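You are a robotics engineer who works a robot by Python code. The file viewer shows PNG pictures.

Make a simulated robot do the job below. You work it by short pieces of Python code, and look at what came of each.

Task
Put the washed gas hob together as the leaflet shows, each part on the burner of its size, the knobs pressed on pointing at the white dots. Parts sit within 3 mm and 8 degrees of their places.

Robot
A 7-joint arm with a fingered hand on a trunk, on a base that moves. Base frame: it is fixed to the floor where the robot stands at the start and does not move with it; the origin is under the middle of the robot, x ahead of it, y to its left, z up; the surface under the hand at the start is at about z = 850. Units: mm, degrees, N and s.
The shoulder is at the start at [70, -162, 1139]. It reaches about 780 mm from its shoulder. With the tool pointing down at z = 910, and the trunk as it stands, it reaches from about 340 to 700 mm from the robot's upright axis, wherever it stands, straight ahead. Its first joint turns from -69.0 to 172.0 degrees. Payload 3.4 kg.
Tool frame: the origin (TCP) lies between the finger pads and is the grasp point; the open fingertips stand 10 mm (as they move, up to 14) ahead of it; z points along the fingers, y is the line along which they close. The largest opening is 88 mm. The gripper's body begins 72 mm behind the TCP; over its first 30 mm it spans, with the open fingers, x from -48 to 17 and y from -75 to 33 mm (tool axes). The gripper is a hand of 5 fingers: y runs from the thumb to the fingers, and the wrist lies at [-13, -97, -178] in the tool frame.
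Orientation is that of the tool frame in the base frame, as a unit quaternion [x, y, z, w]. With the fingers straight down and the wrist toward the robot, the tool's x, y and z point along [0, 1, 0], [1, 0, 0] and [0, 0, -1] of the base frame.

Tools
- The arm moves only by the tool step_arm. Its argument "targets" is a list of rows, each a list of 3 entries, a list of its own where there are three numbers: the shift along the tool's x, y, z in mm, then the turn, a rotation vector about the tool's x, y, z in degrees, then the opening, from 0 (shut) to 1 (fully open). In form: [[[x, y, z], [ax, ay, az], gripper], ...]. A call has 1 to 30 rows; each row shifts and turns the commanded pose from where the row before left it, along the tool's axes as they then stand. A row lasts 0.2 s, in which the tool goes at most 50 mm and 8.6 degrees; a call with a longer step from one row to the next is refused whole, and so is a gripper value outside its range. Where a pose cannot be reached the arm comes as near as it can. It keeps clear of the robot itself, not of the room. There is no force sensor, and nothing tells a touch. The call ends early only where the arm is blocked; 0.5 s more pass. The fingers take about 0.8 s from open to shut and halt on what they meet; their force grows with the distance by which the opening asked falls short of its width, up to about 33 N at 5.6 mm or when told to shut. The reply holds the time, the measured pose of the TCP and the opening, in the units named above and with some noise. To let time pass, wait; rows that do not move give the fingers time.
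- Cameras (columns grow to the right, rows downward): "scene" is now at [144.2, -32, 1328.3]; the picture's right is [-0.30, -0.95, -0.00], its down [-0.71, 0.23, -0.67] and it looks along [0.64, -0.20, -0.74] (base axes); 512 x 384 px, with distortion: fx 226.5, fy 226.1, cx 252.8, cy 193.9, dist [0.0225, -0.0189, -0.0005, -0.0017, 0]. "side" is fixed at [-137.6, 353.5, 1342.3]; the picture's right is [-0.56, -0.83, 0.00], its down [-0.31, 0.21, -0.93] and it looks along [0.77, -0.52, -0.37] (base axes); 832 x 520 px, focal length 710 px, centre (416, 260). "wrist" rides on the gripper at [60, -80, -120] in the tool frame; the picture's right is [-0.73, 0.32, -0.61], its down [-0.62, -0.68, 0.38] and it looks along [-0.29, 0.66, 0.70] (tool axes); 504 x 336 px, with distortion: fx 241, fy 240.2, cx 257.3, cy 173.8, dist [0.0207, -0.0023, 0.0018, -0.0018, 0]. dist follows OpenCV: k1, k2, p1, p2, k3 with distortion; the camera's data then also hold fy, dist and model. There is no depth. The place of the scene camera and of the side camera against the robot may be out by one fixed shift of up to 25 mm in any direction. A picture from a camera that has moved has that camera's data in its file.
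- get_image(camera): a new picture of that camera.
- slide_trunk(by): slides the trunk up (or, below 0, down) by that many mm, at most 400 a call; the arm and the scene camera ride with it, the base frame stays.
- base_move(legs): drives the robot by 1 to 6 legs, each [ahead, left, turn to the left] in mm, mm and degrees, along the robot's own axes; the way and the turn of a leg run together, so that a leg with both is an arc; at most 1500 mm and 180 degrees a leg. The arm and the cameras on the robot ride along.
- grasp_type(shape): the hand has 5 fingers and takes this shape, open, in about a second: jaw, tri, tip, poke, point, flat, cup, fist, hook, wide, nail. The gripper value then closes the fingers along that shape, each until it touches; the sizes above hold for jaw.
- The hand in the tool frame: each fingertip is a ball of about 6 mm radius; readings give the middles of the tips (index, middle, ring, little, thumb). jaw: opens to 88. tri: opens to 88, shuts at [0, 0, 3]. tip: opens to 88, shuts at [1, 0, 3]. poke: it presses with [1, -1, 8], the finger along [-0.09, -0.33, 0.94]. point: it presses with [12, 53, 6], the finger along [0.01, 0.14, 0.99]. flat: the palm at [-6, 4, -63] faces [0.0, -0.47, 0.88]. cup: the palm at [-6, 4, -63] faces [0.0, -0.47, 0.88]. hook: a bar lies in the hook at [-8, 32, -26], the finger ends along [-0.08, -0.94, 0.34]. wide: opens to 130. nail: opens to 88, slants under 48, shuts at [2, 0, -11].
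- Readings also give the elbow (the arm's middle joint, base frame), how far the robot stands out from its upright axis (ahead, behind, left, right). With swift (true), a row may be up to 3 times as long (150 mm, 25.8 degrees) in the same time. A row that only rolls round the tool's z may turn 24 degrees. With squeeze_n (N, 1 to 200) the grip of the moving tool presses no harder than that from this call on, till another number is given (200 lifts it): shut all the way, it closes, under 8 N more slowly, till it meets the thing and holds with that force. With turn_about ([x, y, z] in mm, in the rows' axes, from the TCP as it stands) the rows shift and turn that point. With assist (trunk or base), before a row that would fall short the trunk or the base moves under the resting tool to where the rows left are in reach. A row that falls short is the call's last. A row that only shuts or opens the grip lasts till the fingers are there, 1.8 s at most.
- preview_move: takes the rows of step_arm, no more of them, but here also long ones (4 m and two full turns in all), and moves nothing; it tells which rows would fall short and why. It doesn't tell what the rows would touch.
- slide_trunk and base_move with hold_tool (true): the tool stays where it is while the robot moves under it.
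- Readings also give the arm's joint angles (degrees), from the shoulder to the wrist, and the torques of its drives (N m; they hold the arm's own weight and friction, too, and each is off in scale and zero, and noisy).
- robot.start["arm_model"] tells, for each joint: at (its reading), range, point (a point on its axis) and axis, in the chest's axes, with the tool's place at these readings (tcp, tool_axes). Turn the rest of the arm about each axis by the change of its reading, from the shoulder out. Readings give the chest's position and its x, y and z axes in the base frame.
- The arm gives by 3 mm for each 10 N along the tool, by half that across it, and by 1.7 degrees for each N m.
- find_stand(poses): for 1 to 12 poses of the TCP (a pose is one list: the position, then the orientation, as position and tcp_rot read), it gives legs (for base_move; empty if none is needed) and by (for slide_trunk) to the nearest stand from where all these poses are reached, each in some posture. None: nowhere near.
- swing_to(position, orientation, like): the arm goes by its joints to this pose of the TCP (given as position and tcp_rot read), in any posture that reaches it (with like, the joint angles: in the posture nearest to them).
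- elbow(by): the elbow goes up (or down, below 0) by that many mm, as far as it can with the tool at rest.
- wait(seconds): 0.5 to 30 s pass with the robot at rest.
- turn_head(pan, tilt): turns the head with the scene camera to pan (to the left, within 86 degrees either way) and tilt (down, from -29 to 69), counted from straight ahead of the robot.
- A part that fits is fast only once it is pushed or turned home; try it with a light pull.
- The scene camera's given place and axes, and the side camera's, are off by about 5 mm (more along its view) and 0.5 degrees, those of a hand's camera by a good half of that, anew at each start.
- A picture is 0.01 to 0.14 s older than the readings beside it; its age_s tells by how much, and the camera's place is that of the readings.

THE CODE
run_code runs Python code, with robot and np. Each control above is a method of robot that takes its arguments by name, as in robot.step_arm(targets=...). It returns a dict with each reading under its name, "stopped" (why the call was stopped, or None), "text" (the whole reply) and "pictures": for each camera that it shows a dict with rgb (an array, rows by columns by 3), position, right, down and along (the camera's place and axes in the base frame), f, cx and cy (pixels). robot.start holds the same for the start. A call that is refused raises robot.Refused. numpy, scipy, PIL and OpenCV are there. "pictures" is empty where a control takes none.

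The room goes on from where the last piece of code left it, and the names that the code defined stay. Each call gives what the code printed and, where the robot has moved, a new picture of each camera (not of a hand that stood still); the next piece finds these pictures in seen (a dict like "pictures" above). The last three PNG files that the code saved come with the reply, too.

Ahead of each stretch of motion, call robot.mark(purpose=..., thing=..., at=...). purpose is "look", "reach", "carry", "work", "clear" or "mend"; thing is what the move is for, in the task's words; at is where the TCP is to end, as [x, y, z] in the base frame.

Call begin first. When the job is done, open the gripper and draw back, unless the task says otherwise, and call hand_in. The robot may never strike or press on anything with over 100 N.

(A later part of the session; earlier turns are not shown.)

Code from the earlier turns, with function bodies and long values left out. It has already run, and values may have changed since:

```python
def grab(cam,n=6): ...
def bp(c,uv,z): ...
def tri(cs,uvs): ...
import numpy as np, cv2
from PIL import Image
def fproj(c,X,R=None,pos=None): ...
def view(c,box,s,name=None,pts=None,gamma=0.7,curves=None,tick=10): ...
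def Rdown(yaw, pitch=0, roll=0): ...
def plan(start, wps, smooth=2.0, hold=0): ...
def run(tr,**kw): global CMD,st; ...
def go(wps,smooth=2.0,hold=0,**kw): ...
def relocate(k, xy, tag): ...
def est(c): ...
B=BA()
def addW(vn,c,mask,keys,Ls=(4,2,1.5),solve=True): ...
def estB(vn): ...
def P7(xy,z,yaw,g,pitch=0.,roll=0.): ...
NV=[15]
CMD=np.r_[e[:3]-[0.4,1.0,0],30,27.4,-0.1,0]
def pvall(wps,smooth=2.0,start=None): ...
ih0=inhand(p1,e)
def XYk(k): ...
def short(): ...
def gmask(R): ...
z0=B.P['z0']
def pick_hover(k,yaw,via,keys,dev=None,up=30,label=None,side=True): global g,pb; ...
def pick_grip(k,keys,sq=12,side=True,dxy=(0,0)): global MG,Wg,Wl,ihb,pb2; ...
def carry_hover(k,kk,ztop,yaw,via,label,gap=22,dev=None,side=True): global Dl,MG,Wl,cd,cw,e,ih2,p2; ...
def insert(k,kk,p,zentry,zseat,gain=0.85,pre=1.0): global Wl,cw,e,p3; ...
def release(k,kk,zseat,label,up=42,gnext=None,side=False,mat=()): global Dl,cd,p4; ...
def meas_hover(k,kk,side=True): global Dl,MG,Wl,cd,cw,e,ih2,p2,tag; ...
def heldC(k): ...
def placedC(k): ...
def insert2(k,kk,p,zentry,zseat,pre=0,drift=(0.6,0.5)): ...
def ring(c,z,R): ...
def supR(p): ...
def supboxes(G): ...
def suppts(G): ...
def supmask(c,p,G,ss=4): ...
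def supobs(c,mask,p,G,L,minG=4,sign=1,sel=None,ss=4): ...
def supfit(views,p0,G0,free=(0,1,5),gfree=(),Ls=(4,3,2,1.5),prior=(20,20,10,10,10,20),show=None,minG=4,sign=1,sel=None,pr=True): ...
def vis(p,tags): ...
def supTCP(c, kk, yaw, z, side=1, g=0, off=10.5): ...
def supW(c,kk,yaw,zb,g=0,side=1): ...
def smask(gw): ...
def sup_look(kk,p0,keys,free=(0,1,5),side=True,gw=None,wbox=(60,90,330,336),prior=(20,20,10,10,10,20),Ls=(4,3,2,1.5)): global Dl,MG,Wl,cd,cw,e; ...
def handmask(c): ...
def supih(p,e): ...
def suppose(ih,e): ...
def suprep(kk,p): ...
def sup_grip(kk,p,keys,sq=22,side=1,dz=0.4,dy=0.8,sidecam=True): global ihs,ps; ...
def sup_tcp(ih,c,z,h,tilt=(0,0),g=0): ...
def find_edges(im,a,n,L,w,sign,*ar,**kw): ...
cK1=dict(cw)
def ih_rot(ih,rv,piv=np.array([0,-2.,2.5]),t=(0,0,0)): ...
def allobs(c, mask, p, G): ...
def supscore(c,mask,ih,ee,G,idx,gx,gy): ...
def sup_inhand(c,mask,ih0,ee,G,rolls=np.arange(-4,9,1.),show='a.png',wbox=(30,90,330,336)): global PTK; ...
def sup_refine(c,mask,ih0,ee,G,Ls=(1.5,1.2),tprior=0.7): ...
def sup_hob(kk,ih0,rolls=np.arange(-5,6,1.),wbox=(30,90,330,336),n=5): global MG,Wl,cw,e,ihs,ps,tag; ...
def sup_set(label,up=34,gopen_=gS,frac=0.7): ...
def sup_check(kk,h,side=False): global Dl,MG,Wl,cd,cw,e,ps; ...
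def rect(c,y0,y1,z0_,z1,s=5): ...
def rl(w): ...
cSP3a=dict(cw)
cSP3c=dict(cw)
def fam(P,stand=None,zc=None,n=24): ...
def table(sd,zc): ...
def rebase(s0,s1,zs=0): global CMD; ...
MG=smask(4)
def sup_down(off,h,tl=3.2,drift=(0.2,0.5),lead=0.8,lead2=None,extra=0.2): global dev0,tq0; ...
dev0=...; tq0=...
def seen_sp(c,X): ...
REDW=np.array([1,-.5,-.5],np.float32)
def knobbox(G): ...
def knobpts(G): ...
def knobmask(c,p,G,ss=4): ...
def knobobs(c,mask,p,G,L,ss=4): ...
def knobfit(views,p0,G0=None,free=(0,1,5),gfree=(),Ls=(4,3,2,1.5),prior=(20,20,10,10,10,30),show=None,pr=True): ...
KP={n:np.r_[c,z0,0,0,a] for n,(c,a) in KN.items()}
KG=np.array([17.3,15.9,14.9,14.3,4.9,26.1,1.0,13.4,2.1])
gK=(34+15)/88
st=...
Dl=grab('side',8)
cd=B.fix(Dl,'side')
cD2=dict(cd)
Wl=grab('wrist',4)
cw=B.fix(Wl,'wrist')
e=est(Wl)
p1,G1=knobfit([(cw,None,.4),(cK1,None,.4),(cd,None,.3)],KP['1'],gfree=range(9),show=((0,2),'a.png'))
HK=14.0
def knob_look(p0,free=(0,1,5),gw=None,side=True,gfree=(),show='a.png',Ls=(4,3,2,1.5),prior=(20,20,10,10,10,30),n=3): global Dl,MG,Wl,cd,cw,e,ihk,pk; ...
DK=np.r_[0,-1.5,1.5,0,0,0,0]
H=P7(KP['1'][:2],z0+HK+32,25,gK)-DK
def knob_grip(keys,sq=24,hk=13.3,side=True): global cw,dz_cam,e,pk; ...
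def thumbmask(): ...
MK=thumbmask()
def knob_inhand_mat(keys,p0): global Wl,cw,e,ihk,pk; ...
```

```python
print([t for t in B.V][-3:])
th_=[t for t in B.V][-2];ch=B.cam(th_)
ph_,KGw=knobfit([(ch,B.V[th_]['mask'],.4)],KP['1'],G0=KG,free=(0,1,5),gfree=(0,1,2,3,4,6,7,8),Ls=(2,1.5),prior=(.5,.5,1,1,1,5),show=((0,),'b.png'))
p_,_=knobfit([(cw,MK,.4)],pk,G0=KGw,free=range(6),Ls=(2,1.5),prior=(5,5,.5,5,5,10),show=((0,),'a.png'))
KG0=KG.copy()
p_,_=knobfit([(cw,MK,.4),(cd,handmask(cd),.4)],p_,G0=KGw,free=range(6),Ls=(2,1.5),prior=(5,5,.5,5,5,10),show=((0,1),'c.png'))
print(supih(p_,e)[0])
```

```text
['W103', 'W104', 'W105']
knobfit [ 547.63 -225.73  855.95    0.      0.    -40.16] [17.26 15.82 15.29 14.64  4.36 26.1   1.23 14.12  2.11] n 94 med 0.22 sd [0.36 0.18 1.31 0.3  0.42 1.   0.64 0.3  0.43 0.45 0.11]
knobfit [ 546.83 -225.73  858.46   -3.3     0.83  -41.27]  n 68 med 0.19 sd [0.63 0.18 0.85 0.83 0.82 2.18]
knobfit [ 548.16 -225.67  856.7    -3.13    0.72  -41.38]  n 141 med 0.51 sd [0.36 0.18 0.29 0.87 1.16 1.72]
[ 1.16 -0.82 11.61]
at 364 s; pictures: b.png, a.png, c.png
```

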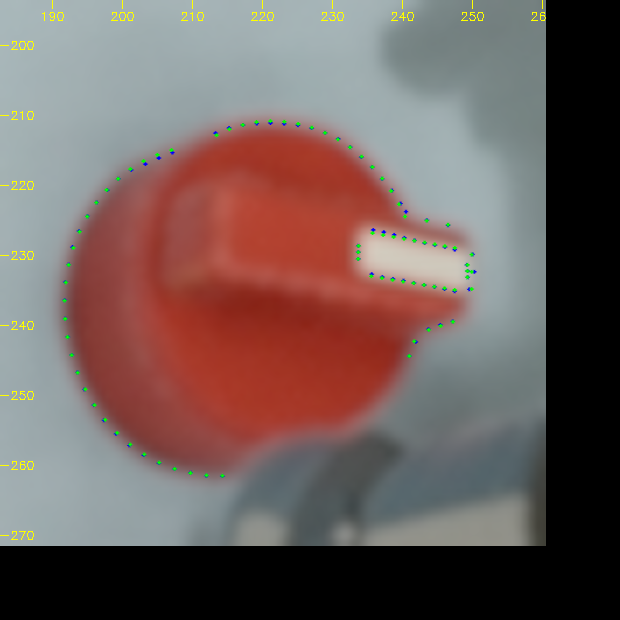

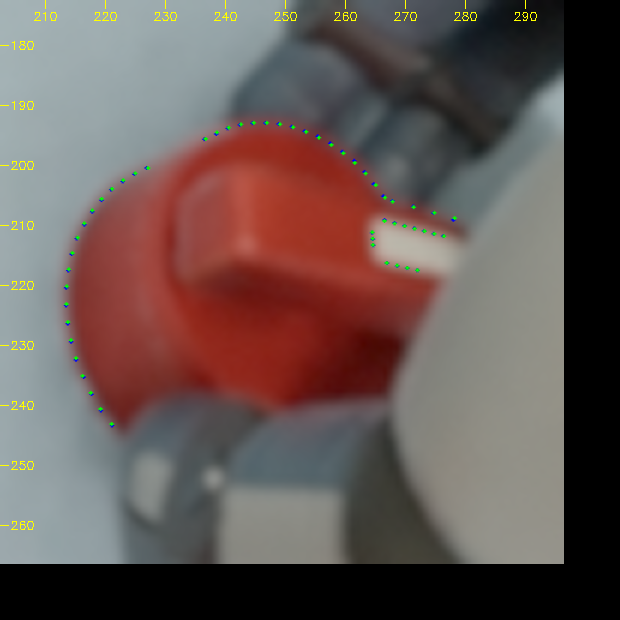

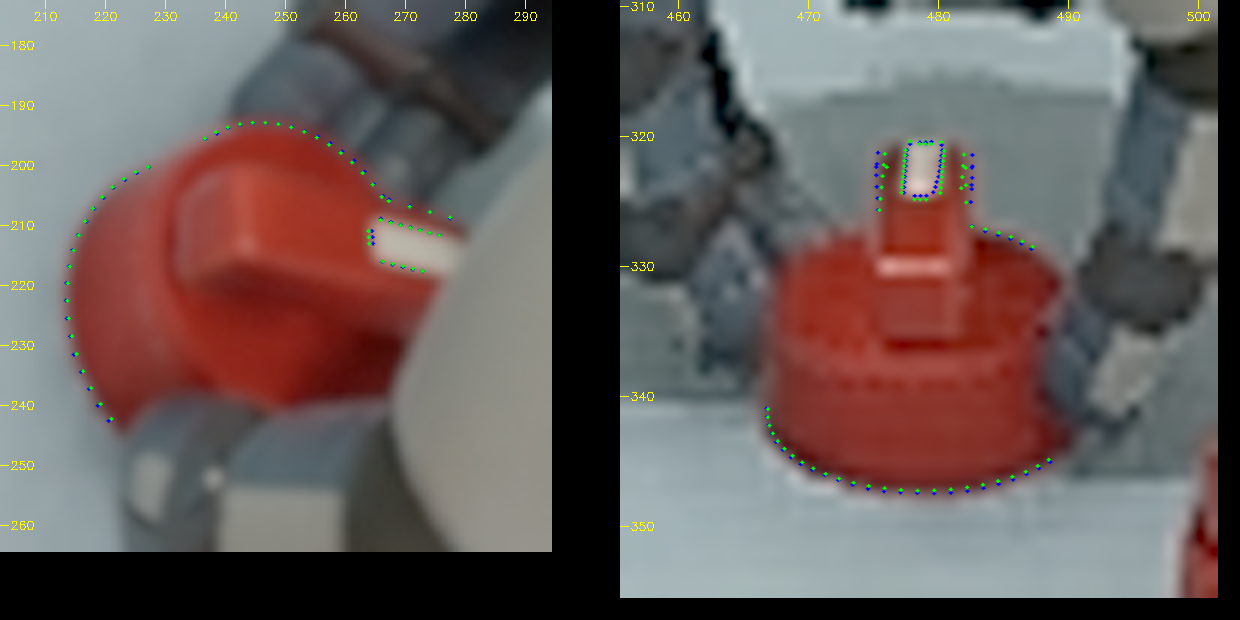

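```python
KG=(KGw+KG0)/2;KG[[0,1,2]]=KGw[[0,1,2]];pk=p_;ihk=supih(pk,e)
print([bp(cD2,u,909.1).round(1) for u in [(655.4,283.6),(728.3,258.8),(787.2,239.8),(640,277.6),(712.3,254),(771,235)]])
print([bp(c,u,909.1).round(1) for c,u in [(cSP3a,(354,309.8)),(cSP3a,(340.3,283.6)),(cSP3c,(338,306.5)),(cSP3c,(326.8,281.5))]])
print([tri([(c,u),(cD2,(788.6,233))]) if False else None for c,u in [(cSP3a,(363.6,309.4))]])
for z in (920,921,922,923):print(z,[bp(c,u,z)[0,:2].round(1) for c,u in [(cSP3a,(363.6,309.4)),(cSP3c,(347.3,306.4)),(cD2,(788.6,233.0))]])
```

```text
[array([[ 464.9, -499.5,  909.1]]), array([[ 462.9, -681.7,  909.1]]), array([[ 458. , -848.6,  909.1]]), array([[ 493.3, -498.8,  909.1]]), array([[ 491. , -679.1,  909.1]]), array([[ 488.3, -848.6,  909.1]])]
[array([[ 459.2, -851.7,  909.1]]), array([[ 488.6, -850.9,  909.1]]), array([[ 459.8, -849.3,  909.1]]), array([[ 489. , -849. ,  909.1]])]
[None]
920 [array([ 458. , -853.5]), array([ 458.5, -851.6]), array([ 460.7, -853.8])]
921 [array([ 458.5, -852.3]), array([ 459.1, -850.4]), array([ 459.2, -851. ])]
922 [array([ 459.1, -851. ]), array([ 459.7, -849.1]), array([ 457.8, -848.1])]
923 [array([ 459.6, -849.8]), array([ 460.3, -847.9]), array([ 456.4, -845.3])]
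at 364 s; pictures: none, as the robot has not moved
```

```python
HD=-1.08;ex=np.array([np.cos(np.radians(HD)),np.sin(np.radians(HD))])
SPN={n:XYk('cup'+kk_)-132*ex for n,kk_ in zip('123','LSM')};print(SPN);ZS=921.1;zh=909.1
def knob_carry(n,vias,label,dev=np.r_[0.8,-0.8,1.5,0,0,0,0],zb=958):
    U=CMD.copy();U[2]+=38
    Hh=sup_tcp(ihk,SPN[n],zb,HD)-dev;print('hover',Hh)
    w=[(U,20)]+vias+[(Hh,24)];r=pvall(w+[(sup_tcp(ihk,SPN[n],zh-8,HD),15)])
    if 'every row' not in r['text']:return False
    robot.mark(purpose='carry',thing=label,at=list(sup_tcp(ihk,SPN[n],zh,HD)[:3]))
    go(w,smooth=2.0);print(short());return True
def knob_held(side=True,n=4,prior=(3,3,1,3,3,5)):
    global e,Wl,Dl,cw,cd,pk,ihk
    Wl=grab('wrist',n);cw=B.fix(Wl,'wrist');e=est(Wl);vs=[(cw,MK,.4)]
    p0=suppose(ihk,e)
    pk,_=knobfit(vs,p0,free=(0,1,3,4,5),Ls=(3,2,1.5),prior=prior,show=((0,),'a.png'));ihk=supih(pk,e);n_=ihk[1][:,2]
    print('dev',e-CMD[:6],'in tool',ihk[0].round(2),'rel pitch/roll',np.degrees([np.arctan2(n_[1],-n_[2]),np.arcsin(n_[0])]).round(1),'rel yaw',(pk[5]-e[3]).round(1))
    if side:
        Dl=grab('side',5);cd=B.fix(Dl,'side');knobfit([(cd,handmask(cd),.4)],pk,free=(0,1,2,5),Ls=(2,1.5),prior=(2,2,2,1,1,5),show=((0,),'d.png'))
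if knob_carry('1',[(P7((505,-350),960,48,0),40),(P7((472,-460),975,62,0),40)],'first red knob'):
    knob_held()
    view(cw,(120,140,300,320),6,'b.png',gamma=0.5)
```

```text
{'1': array([ 465.92, -500.48]), '2': array([ 462.8 , -680.54]), '3': array([ 459.64, -850.74])}
hover [ 466.82 -499.98  968.06   65.      1.84    2.51    0.  ]
16 rows; k 1 | every row is in reach
fingertips at the last pose, as now bent (base frame): [[467.0, -480.0, 913.0], [481.0, -487.0, 912.0], [483.0, -518.0, 963.0], [491.0, -523.0, 967.0], [457.0, -519.0, 912.0]]
rows 13 t 367.5 cmd [ 466.82 -499.98  968.06   65.      1.84    2.51    0.  ] meas-cmd [-1.82 -0.62  1.04 -0.28  0.03  0.15] w 24.4 q [87.2, 95.9, -85.8, 118.9, 112.4, -57.9, -31.5] el [214.3, -736.7, 1137.1] tq [4.19, -0.64, 4.44, 0.29, 0.26, 0.42, 0.1]
  tips [[8.2, 19.2, 3.4], [-8.2, 19.1, 3.2], [-0.6, -19.9, 1.8]]
[]
knobfit [ 463.55 -501.45  957.6     0.34    2.19    2.56]  n 70 med 0.56 sd [0.42 0.31 0.89 1.52 1.93]
dev [-0.41 -1.35  1.1  -0.42  0.07  0.07] in tool [ 2.01 -1.72 11.61] rel pitch/roll [2.5 0.4] rel yaw -62.0
knobfit [ 462.79 -500.44  956.54    0.34    2.19   -8.6 ]  n 73 med 1.06 sd [1.93 2.79 1.22 9.1 ]
at 368 s; pictures: scene, wrist, side, a.png, d.png, b.png
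```

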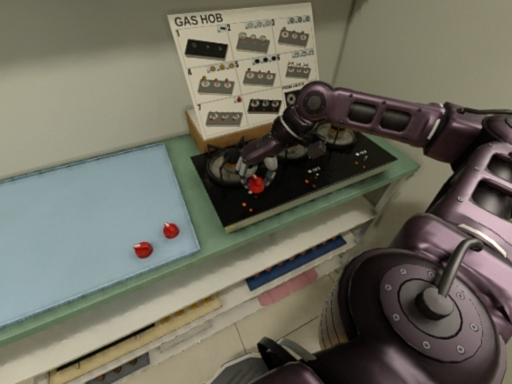

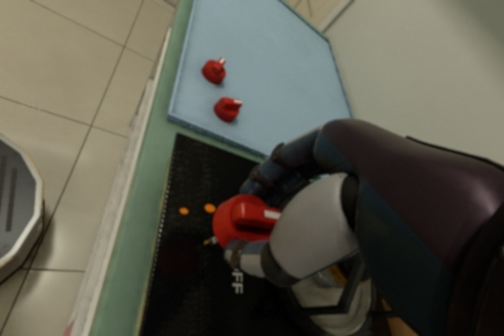

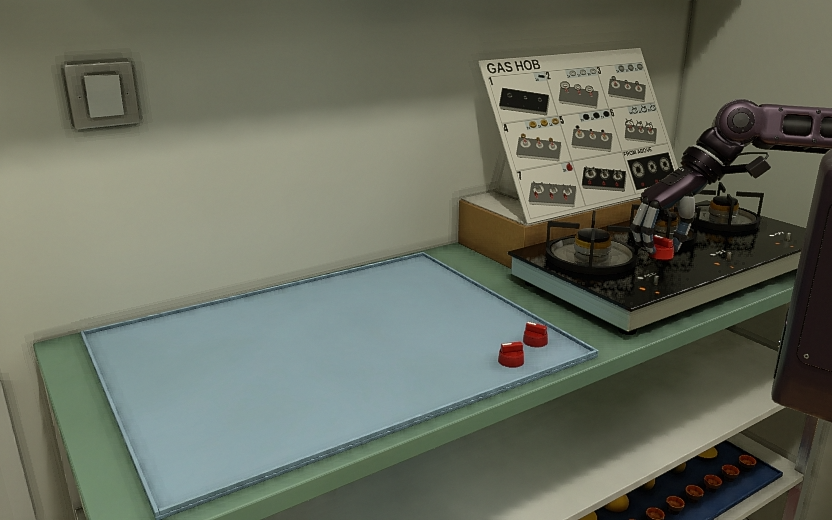

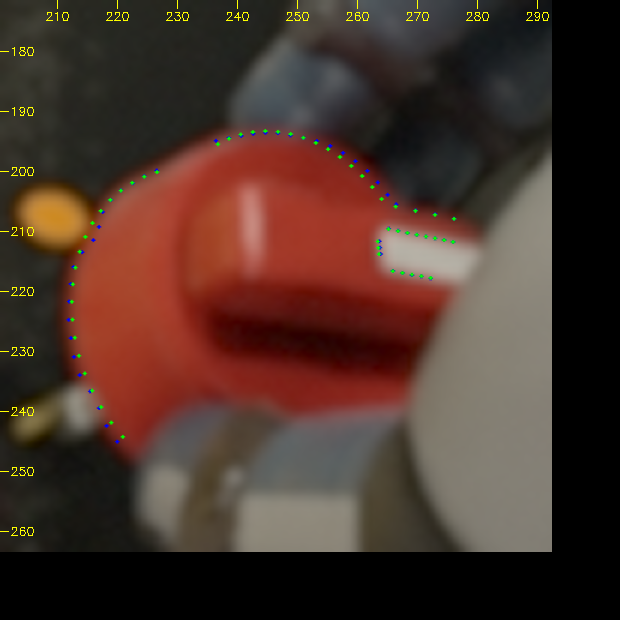

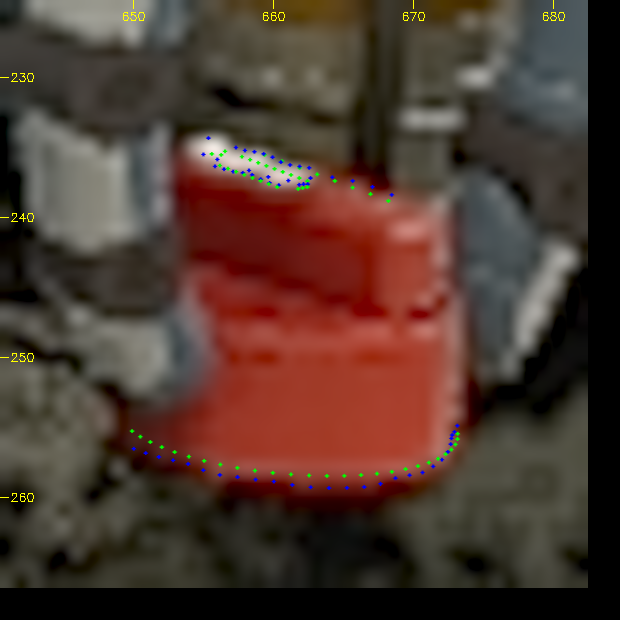

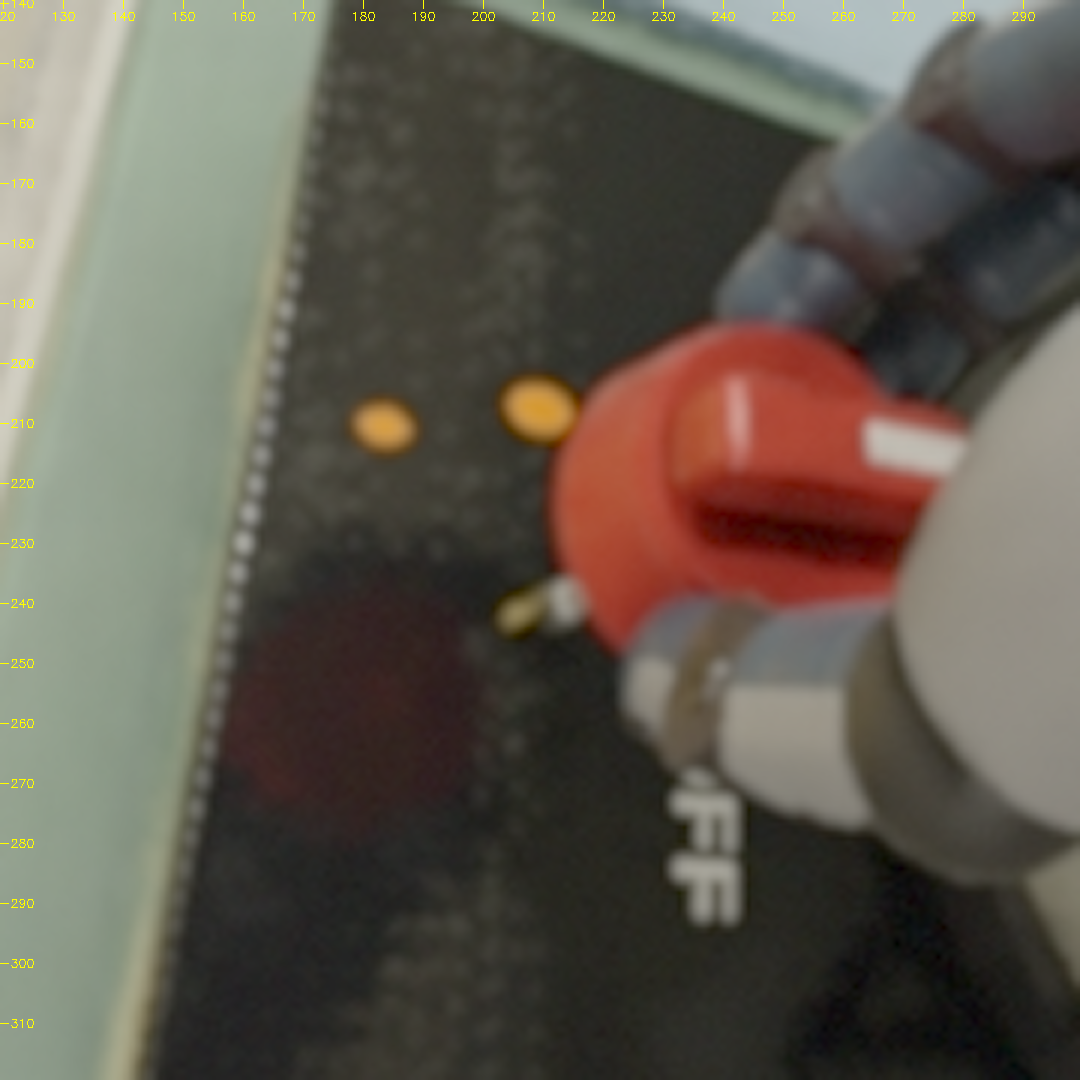

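```python
LUMA=np.array([.299,.587,.114],np.float32);KMODE=['red']
def knobobs(c,mask,p,G,L,ss=4):
    P,T,K=knobpts(G);Q=supR(p);X=p[:3]+P@Q.T;a=fproj(c,X);t=fproj(c,X+0.3*T@Q.T)-a;tl=np.linalg.norm(t,axis=1);n=np.c_[t[:,1],-t[:,0]]/(tl[:,None]+1e-12)
    m=knobmask(c,p,G,ss);H,W=c['rgb'].shape[:2]
    def at(u):
        q=((u+.5)*ss-.5).round().astype(int);return m[np.clip(q[:,1],0,H*ss-1),np.clip(q[:,0],0,W*ss-1)]>0
    mc=a[K==3].mean(0);s=np.where(K==3,np.sign(((a-mc)*n).sum(1)),np.where(at(a+0.6*n),-1,1));n=n*s[:,None]
    ok=at(a-0.5*n)&~at(a+0.5*n)&~at(a+2*n);ok=np.where(K==3,True,ok)&(a[:,0]>3)&(a[:,1]>3)&(a[:,0]<W-4)&(a[:,1]<H-4)&(tl>0.05)
    if mask is not None:ok&=~mask[np.clip(a[:,1].round().astype(int),0,H-1),np.clip(a[:,0].round().astype(int),0,W-1)]
    I,Qs,N=[],[],[];im=c.get('rgbf',c['rgb'].astype(np.float32))
    for sel,w,mg,sg in (((K<3,REDW,3,-1) if KMODE[0]=='red' else (K<3,LUMA,5,0)),(K==3,LUMA,6,-1)):
        idx=np.where(ok&sel)[0]
        if len(idx)<2:continue
        q,g,o=find_edges(im,a[idx],n[idx],L,w,sg);o&=g>mg;I.append(idx[o]);Qs.append(q[o]);N.append(n[idx][o])
    return (np.concatenate(I),np.vstack(Qs),np.vstack(N)) if I else None
KMODE[0]='luma'
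ph_,KL=knobfit([(ch,B.V[th_]['mask'],.4),(cK1,None,.5),(cD2,None,.4)],KP['1'],G0=KG-[.6,.5,0,.3,.3,0,0,0,0],free=(0,1,5),gfree=range(9),Ls=(2,1.5),prior=(.5,.5,1,1,1,5),show=((0,1,2),'b.png'))
p_,_=knobfit([(cw,MK,.4)],pk,G0=KL,free=(0,1,3,4,5),Ls=(2,1.5),prior=(3,3,1,3,3,5),show=((0,),'a.png'))
def blob(c,u,r=7,w=np.array([1,0,0.]),frac=.5):
    im=c['rgbf']@w;u=np.array(u,float)
    for it in range(3):
        Y,X=np.mgrid[int(u[1])-r-2:int(u[1])+r+3,int(u[0])-r-2:int(u[0])+r+3];v=im[Y,X];d=np.hypot(X-u[0],Y-u[1]);bg=np.median(v[(d>r)&(d<r+2.5)]);pk_=np.percentile(v[d<2.2],60)
        a=np.clip((v-bg)/(pk_-bg)*2-.5,0,1)*(d<=r);u=np.array([(a*X).sum(),(a*Y).sum()])/a.sum()
    return u
us=blob(cw,(183.6,210.5));ul=blob(cw,(209,207.8),r=7,w=np.array([0,1,0.]));print(us,ul)
print('small',bp(cw,us,zh)[0,:2]-SPN['1'],'large',bp(cw,ul,zh)[0,:2]-SPN['1'],'spindle top',bp(cw,(213.7,239.8),ZS)[0,:2]-SPN['1'])
view(cw,(195,225,230,255),24,'c.png',gamma=0.6,tick=5,curves=[ring(SPN['1'],ZS,3),ring(SPN['1'],zh,3)]);
```

```text
knobfit [ 547.67 -225.83  855.95    0.      0.    -42.27] [17.67 16.13 14.77 13.77  4.2  26.95  0.56 13.5   2.09] n 262 med 0.57 sd [0.13 0.13 0.97 0.12 0.22 0.41 0.74 0.28 0.27 0.22 0.23 0.09]
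knobfit [ 464.15 -501.25  957.6     1.46    0.74    1.35]  n 60 med 0.43 sd [0.37 0.34 0.87 1.07 2.23]
[183.48 210.56] [209.5  207.77]
small [-20.71  22.43] large [ 1.16 29.03] spindle top [ 0.37 -1.05]
at 368 s; pictures: b.png, a.png, c.png
```

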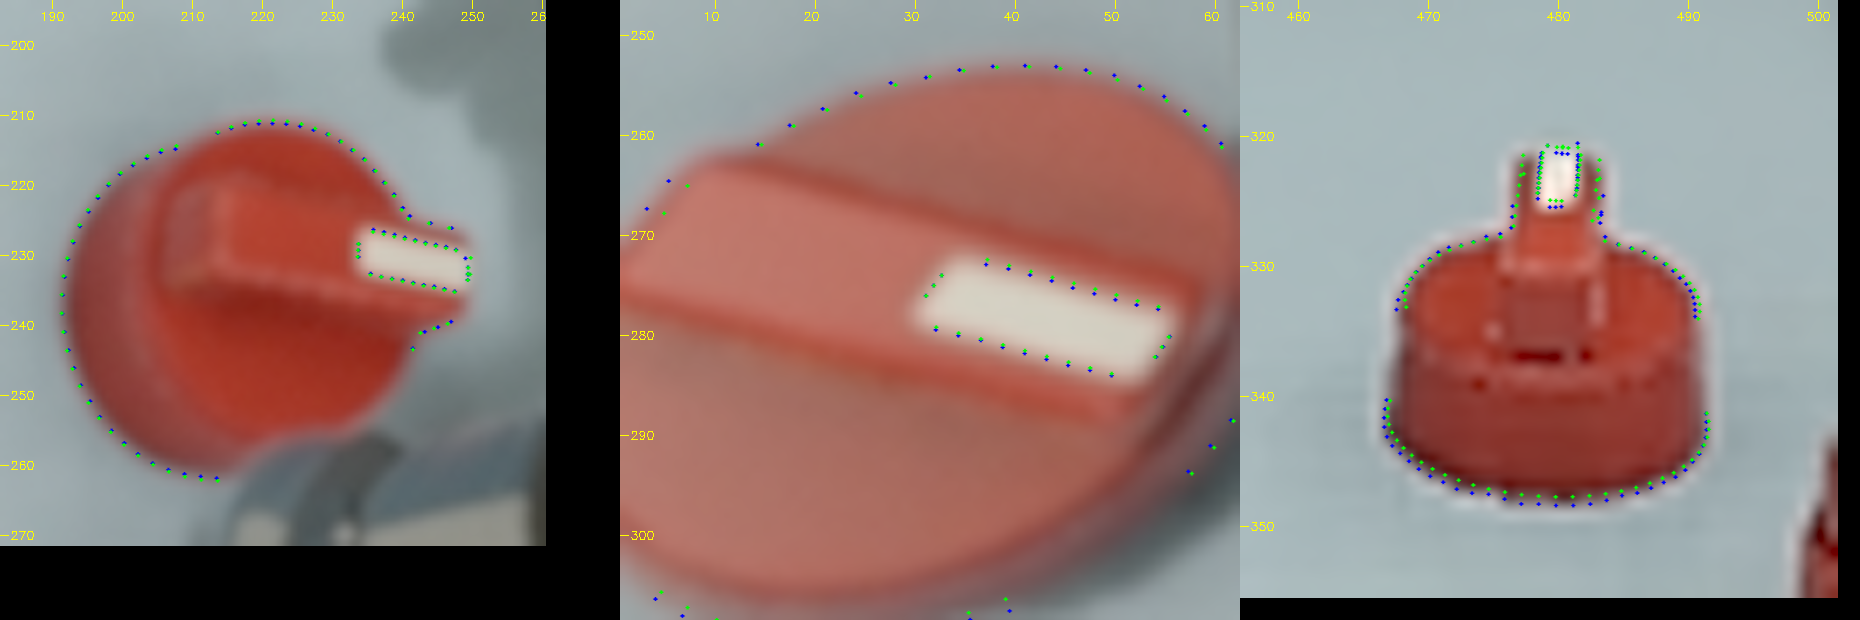

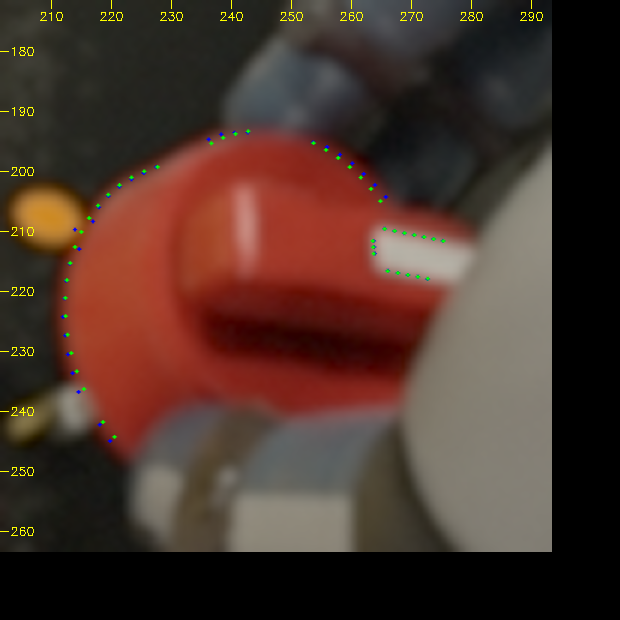

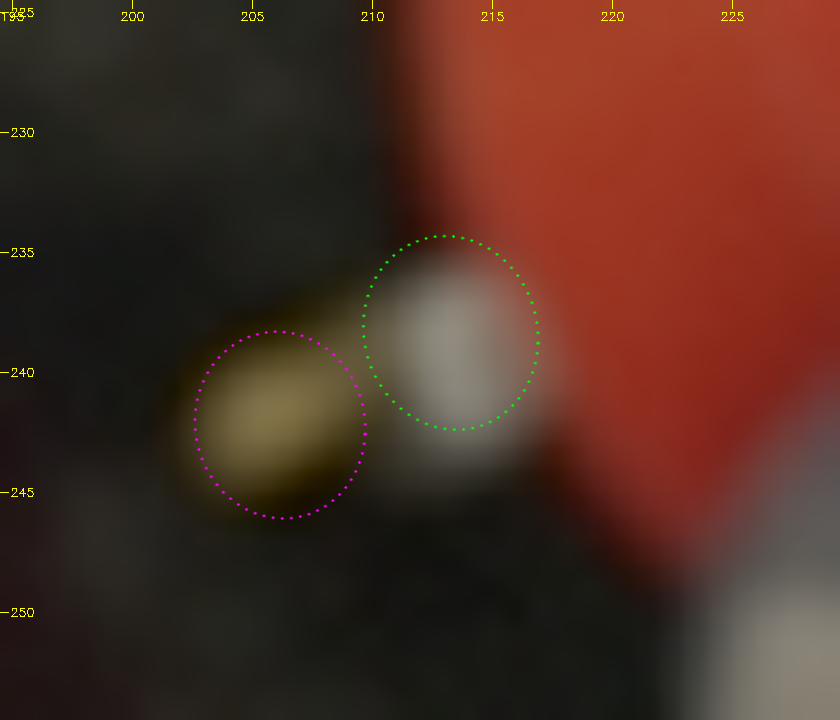

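```python
KMODE[0]='red';DOTS=np.array([[-21.0,22.9],[0.55,29.5]])
pk=np.r_[463.9,-501.3,957.6,0.9,1.5,0.8];ihk=supih(pk,e)
def knob_to(n,camerr,z,v=12,drift=(0,0),extra=[]):
    DEV=np.r_[e-CMD[:6],0];A=sup_tcp(ihk,SPN[n]+np.array(camerr)-np.array(drift),z,HD)-DEV;print('move',A-CMD);go([(A,v)]+[(A+np.r_[0,0,dz,0,0,0,0],vv) for dz,vv in extra],smooth=1.0)
def dots_err(n,which=(0,1)):
    out=[]
    for i in which:
        u=fproj(cw,np.r_[SPN[n]+DOTS[i],zh])[0]
        if 12<u[0]<492 and 12<u[1]<324:
            ub=blob(cw,u,r=8+2*i,w=np.array([0,1,0.]));out.append(bp(cw,ub,zh)[0,:2]-SPN[n]-DOTS[i])
    print('camera error by dots',np.round(out,2).tolist());return out
def side_knob(n,name='b.png',p=None):
    u=fproj(cd,np.r_[SPN[n],925])[0].astype(int);box=(u[0]-22,u[1]-24,u[0]+22,u[1]+16);p=pk if p is None else p
    cur_=[ring(SPN[n],ZS,3)[::4],ring(SPN[n],zh,3)[::4],p[:3]+knobpts(KG)[0][np.isin(knobpts(KG)[2],(1,2))]@supR(p).T]
    Image.fromarray(np.hstack([view(cd,box,18,None,gamma=0.6,tick=5,curves=cur_),view(cd,box,18,None,gamma=0.6,tick=5)])).save(name)
knob_to('1',(0.3,-0.5),ZS+3.5)
knob_held();er=dots_err('1');print('knob-spindle',pk[:2]-SPN['1']-er[0],'above top',pk[2]-ZS)
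side_knob('1',p=pk-np.r_[er[0],0,0,0,0]);view(cw,(140,150,300,310),6,'c.png',gamma=0.5);
```

```text
move [  2.02   0.43 -32.94  -1.89  -0.17  -1.74   0.  ]
rows 4 t 368.7 cmd [ 468.84 -499.55  935.12   63.12    1.68    0.76    0.  ] meas-cmd [-3.24 -0.25  1.88 -0.17  0.28  0.41] w 24.5 q [83.3, 96.3, -89.3, 120.5, 107.7, -50.0, -31.2] el [213.3, -739.3, 1134.7] tq [4.18, 0.23, 4.55, 0.39, 0.27, 0.4, 0.06]
  tips [[8.2, 19.2, 3.4], [-8.0, 17.9, 2.6], [0.0, -21.0, 2.0]]
knobfit [ 464.91 -500.71  925.11    0.03   -1.84   -1.63]  n 71 med 0.23 sd [0.37 0.27 0.83 2.37 1.84]
dev [-1.02 -1.05  1.6  -0.15  0.44  0.32] in tool [ 2.32 -1.85 11.6 ] rel pitch/roll [1.3 2.7] rel yaw -64.6
knobfit [ 464.37 -499.86  923.72    0.03   -1.84   -6.45]  n 71 med 0.68 sd [1.63 2.38 1.18 9.02]
camera error by dots [[0.32, -0.25], [0.84, -0.2]]
knob-spindle [-1.33  0.01] above top 4.007287171851999
at 369 s; pictures: scene, wrist, side, d.png, b.png, c.png
```

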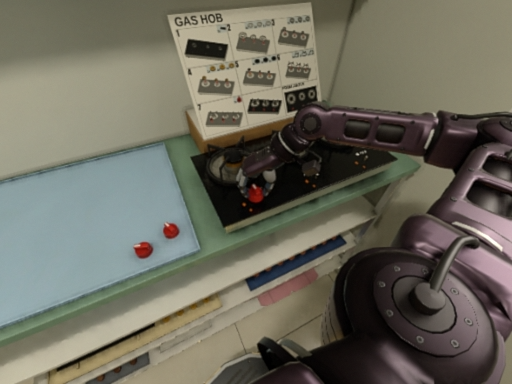

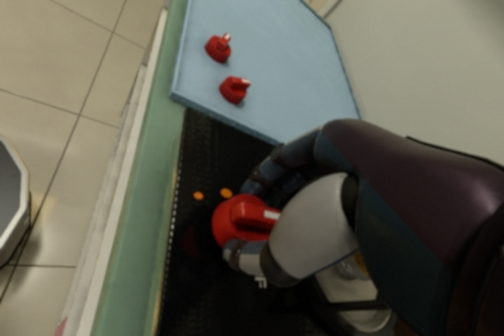

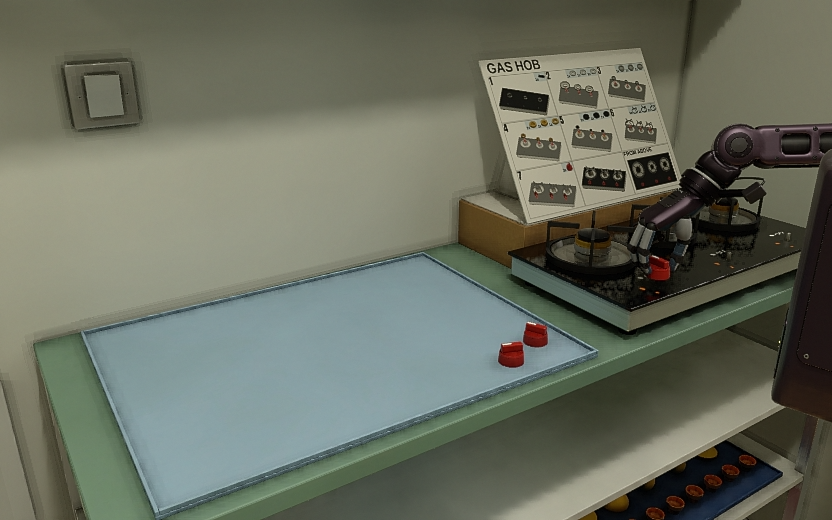

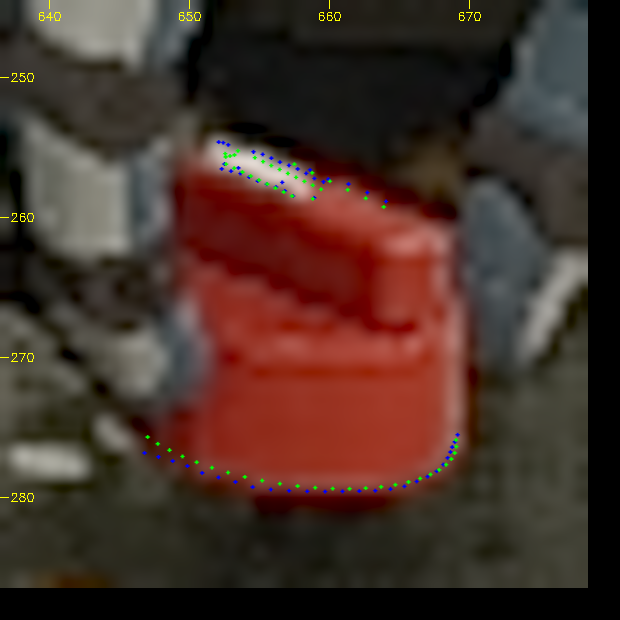

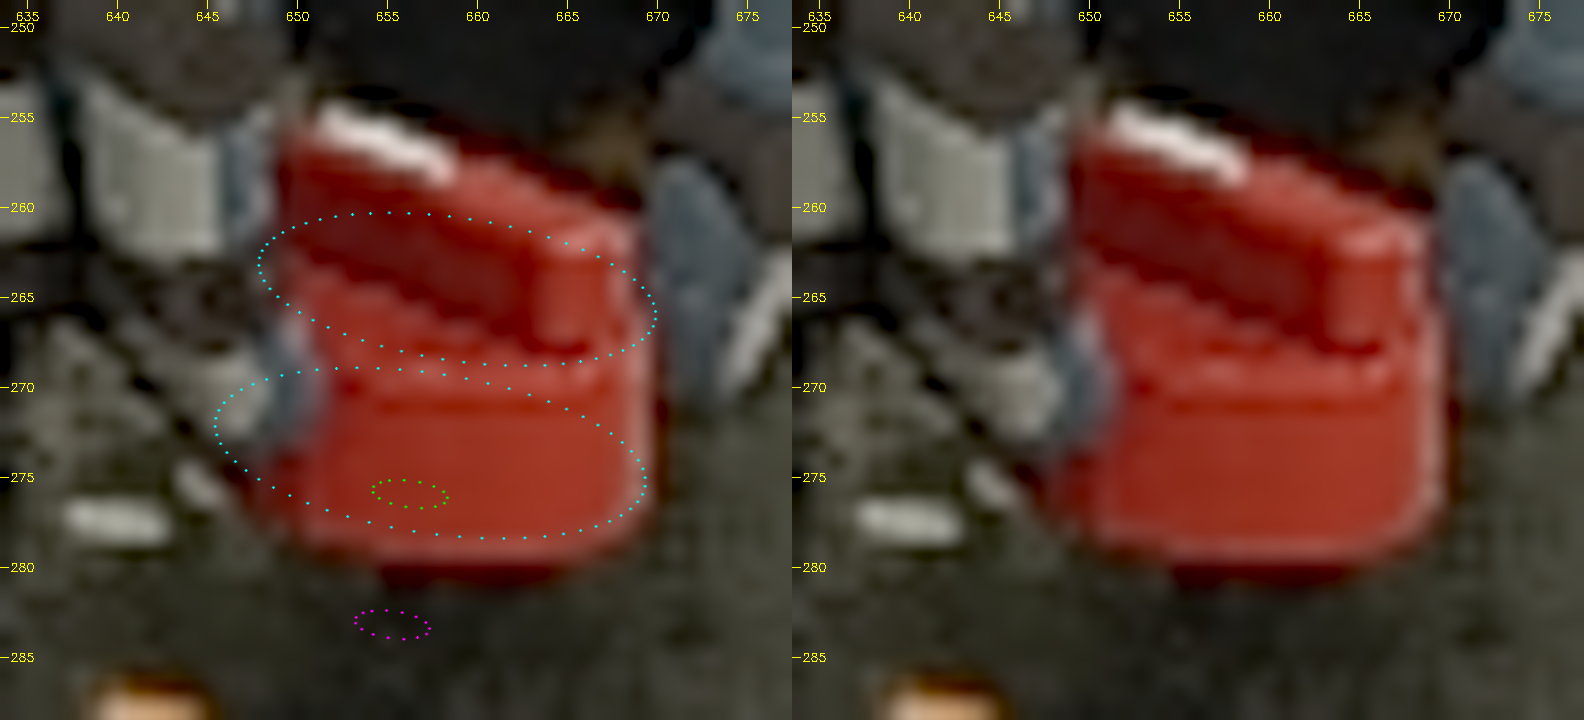

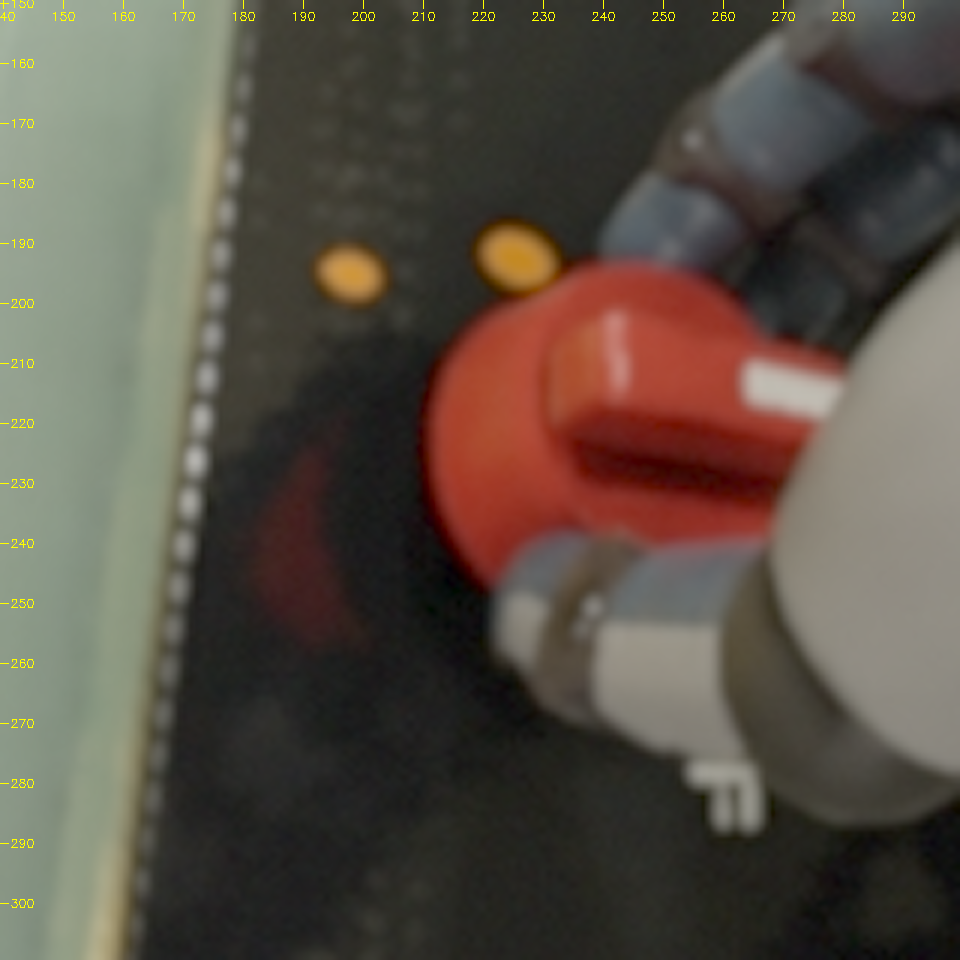

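```python
def knob_step(dxy,dzs,v=3.0,drot=(0,0,0)):
    global dev0,tq0,ih0
    dev0=e-CMD[:6];tq0=np.array(st['joint torques']);ih0=ihk
    A=CMD.copy();A[:2]+=dxy;A[2]+=dzs[0];A[3:6]+=drot;F=A.copy();F[2]=CMD[2]+dzs[1]
    go([(A,v),(F,v)],smooth=1.0)
def knob_rep(n):
    global er
    knob_held();er=dots_err(n);print('knob-spindle',pk[:2]-SPN[n]-np.mean(er,0),'above hob',(pk[2]-zh).round(1))
    print('dev change',e-CMD[:6]-dev0,'tq',np.array(st['joint torques'])-tq0,'in-hand change',ihk[0]-ih0[0])
    side_knob(n,p=pk-np.r_[np.mean(er,0),0,0,0,0]);view(cw,(140,150,300,310),6,'c.png',gamma=0.5)
knob_step((1.3,0.2),(-1.2,-8.5));knob_rep('1')
```

```text
rows 5 t 370.0 cmd [ 470.14 -499.35  926.62   63.12    1.68    0.76    0.  ] meas-cmd [-2.84 -0.15  1.58 -0.17  0.28  0.41] w 24.5 q [82.4, 95.9, -90.1, 119.9, 107.4, -48.6, -32.0] el [216.9, -738.1, 1135.5] tq [4.23, 0.12, 4.45, -0.09, 0.24, 0.58, 0.01]
  tips [[8.2, 19.2, 3.4], [-8.0, 17.9, 2.6], [0.0, -21.0, 2.0]]
knobfit [ 465.97 -499.78  916.11    0.3    -2.94   -2.56]  n 68 med 0.27 sd [0.34 0.28 0.85 2.27 1.95]
dev [-1.36 -0.41  1.1  -0.17  0.37  0.42] in tool [ 2.26 -1.71 11.61] rel pitch/roll [0.4 3.7] rel yaw -65.5
knobfit [ 465.36 -499.39  915.67    0.3    -2.94   -5.38]  n 73 med 0.6 sd [1.26 1.77 0.9  6.93]
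camera error by dots [[-0.24, 0.4], [0.0, 0.44]]
knob-spindle [0.17 0.28] above hob 7.0
dev change [-0.33  0.63 -0.5  -0.02 -0.07  0.1 ] tq [ 0.05 -0.11 -0.1  -0.48 -0.03  0.18 -0.05] in-hand change [-0.06  0.14  0.  ]
at 370 s; pictures: scene, wrist, side, d.png, b.png, c.png
```

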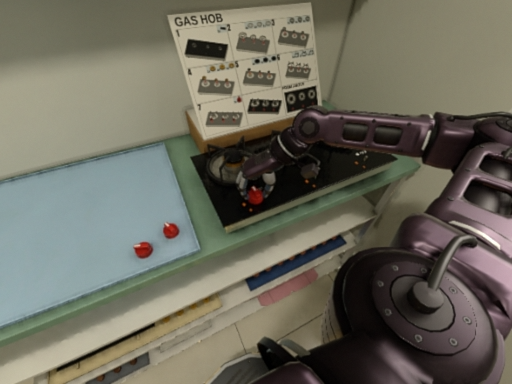

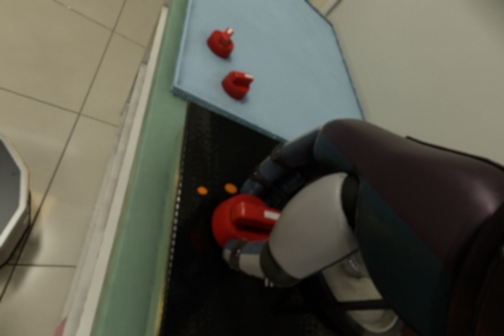

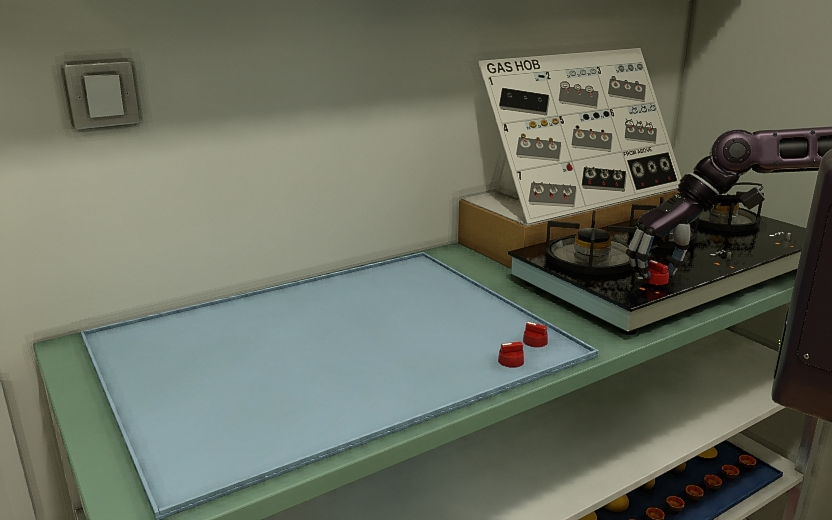

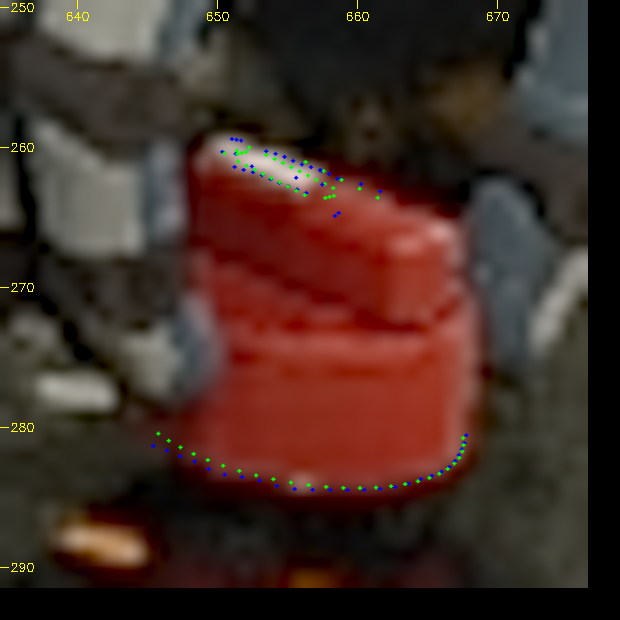

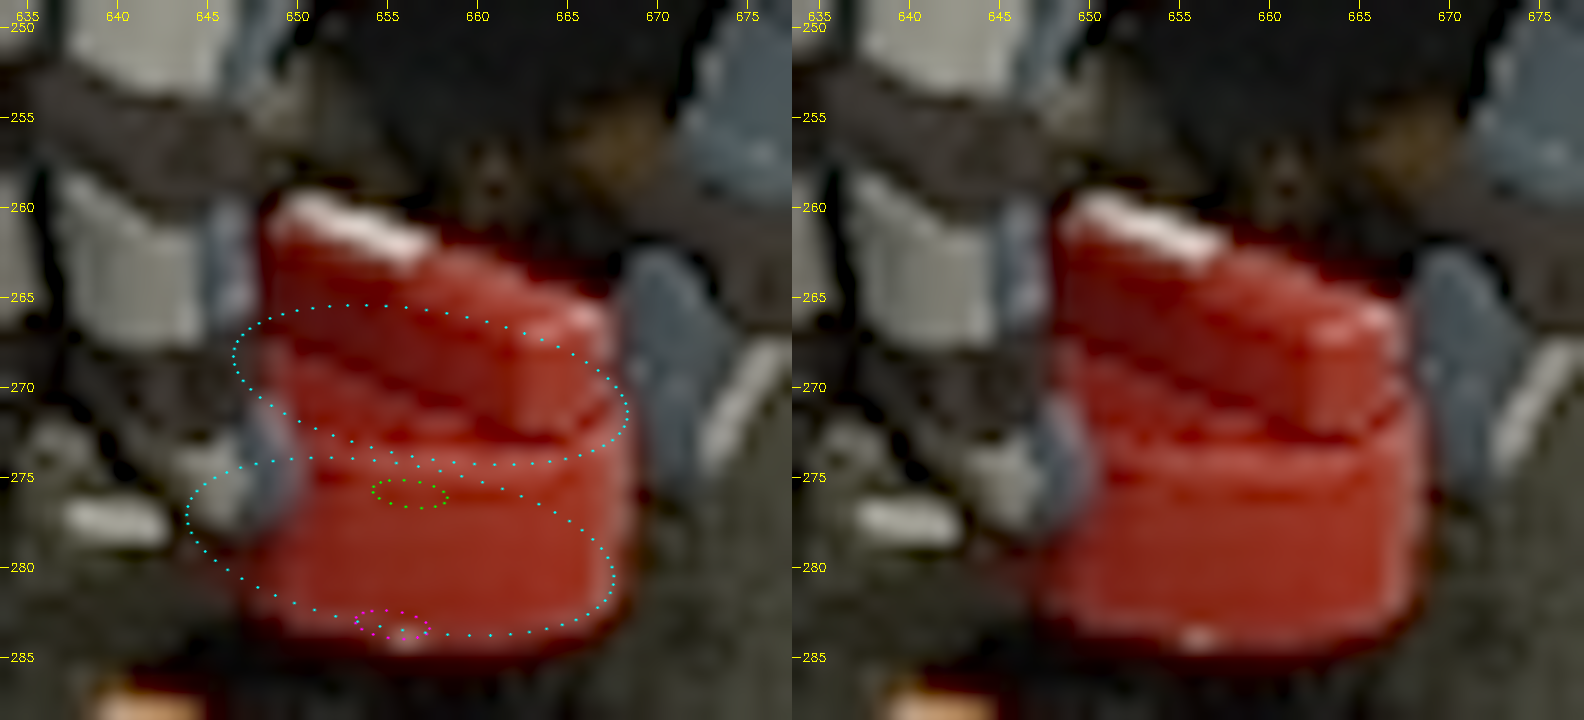

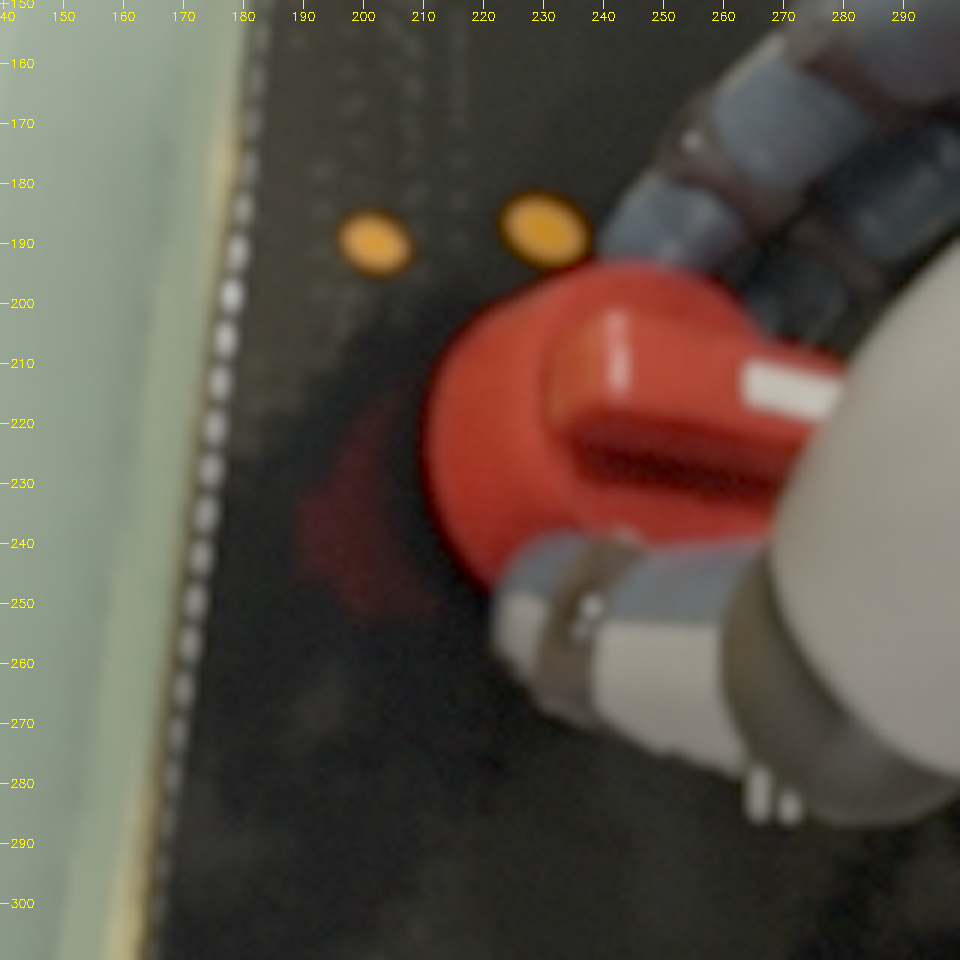

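```python
robot.mark(purpose='work',thing='first red knob',at=[*CMD[:2],zh+11.6])
knob_step((0,0),(-3,-14.0),v=3.5,drot=(1.3,0,0));knob_rep('1')
```

```text
rows 5 t 371.2 cmd [ 470.14 -499.35  912.62   64.42    1.68    0.76    0.  ] meas-cmd [-3.04 -1.15  8.78 -0.64  0.23  0.15] w 25.2 q [81.5, 95.2, -90.7, 119.2, 107.5, -47.7, -33.7] el [218.7, -736.5, 1136.0] tq [0.56, -0.69, 0.65, -0.04, -0.34, -0.26, -0.1]
  tips [[7.0, 17.4, 2.7], [-6.2, 18.1, 2.6], [0.0, -21.0, 2.0]]
knobfit [ 465.93 -500.56  910.05    0.3    -3.88   -2.69]  n 68 med 0.25 sd [0.32 0.29 0.92 2.1  1.9 ]
dev [-1.65 -1.46  9.05 -0.68  0.2   0.12] in tool [ 2.23 -1.29 11.62] rel pitch/roll [-0.1  4.2] rel yaw -66.4
knobfit [ 465.46 -500.47  910.17    0.3    -3.88   -2.11]  n 73 med 0.74 sd [1.18 1.61 0.81 4.47]
camera error by dots [[-0.14, -0.68], [0.56, -0.59]]
knob-spindle [-0.2   0.54] above hob 1.0
dev change [-0.29 -1.05  7.95 -0.51 -0.17 -0.3 ] tq [-3.67 -0.81 -3.8   0.05 -0.58 -0.84 -0.11] in-hand change [-0.03  0.42  0.01]
at 371 s; pictures: scene, wrist, side, d.png, b.png, c.png
```

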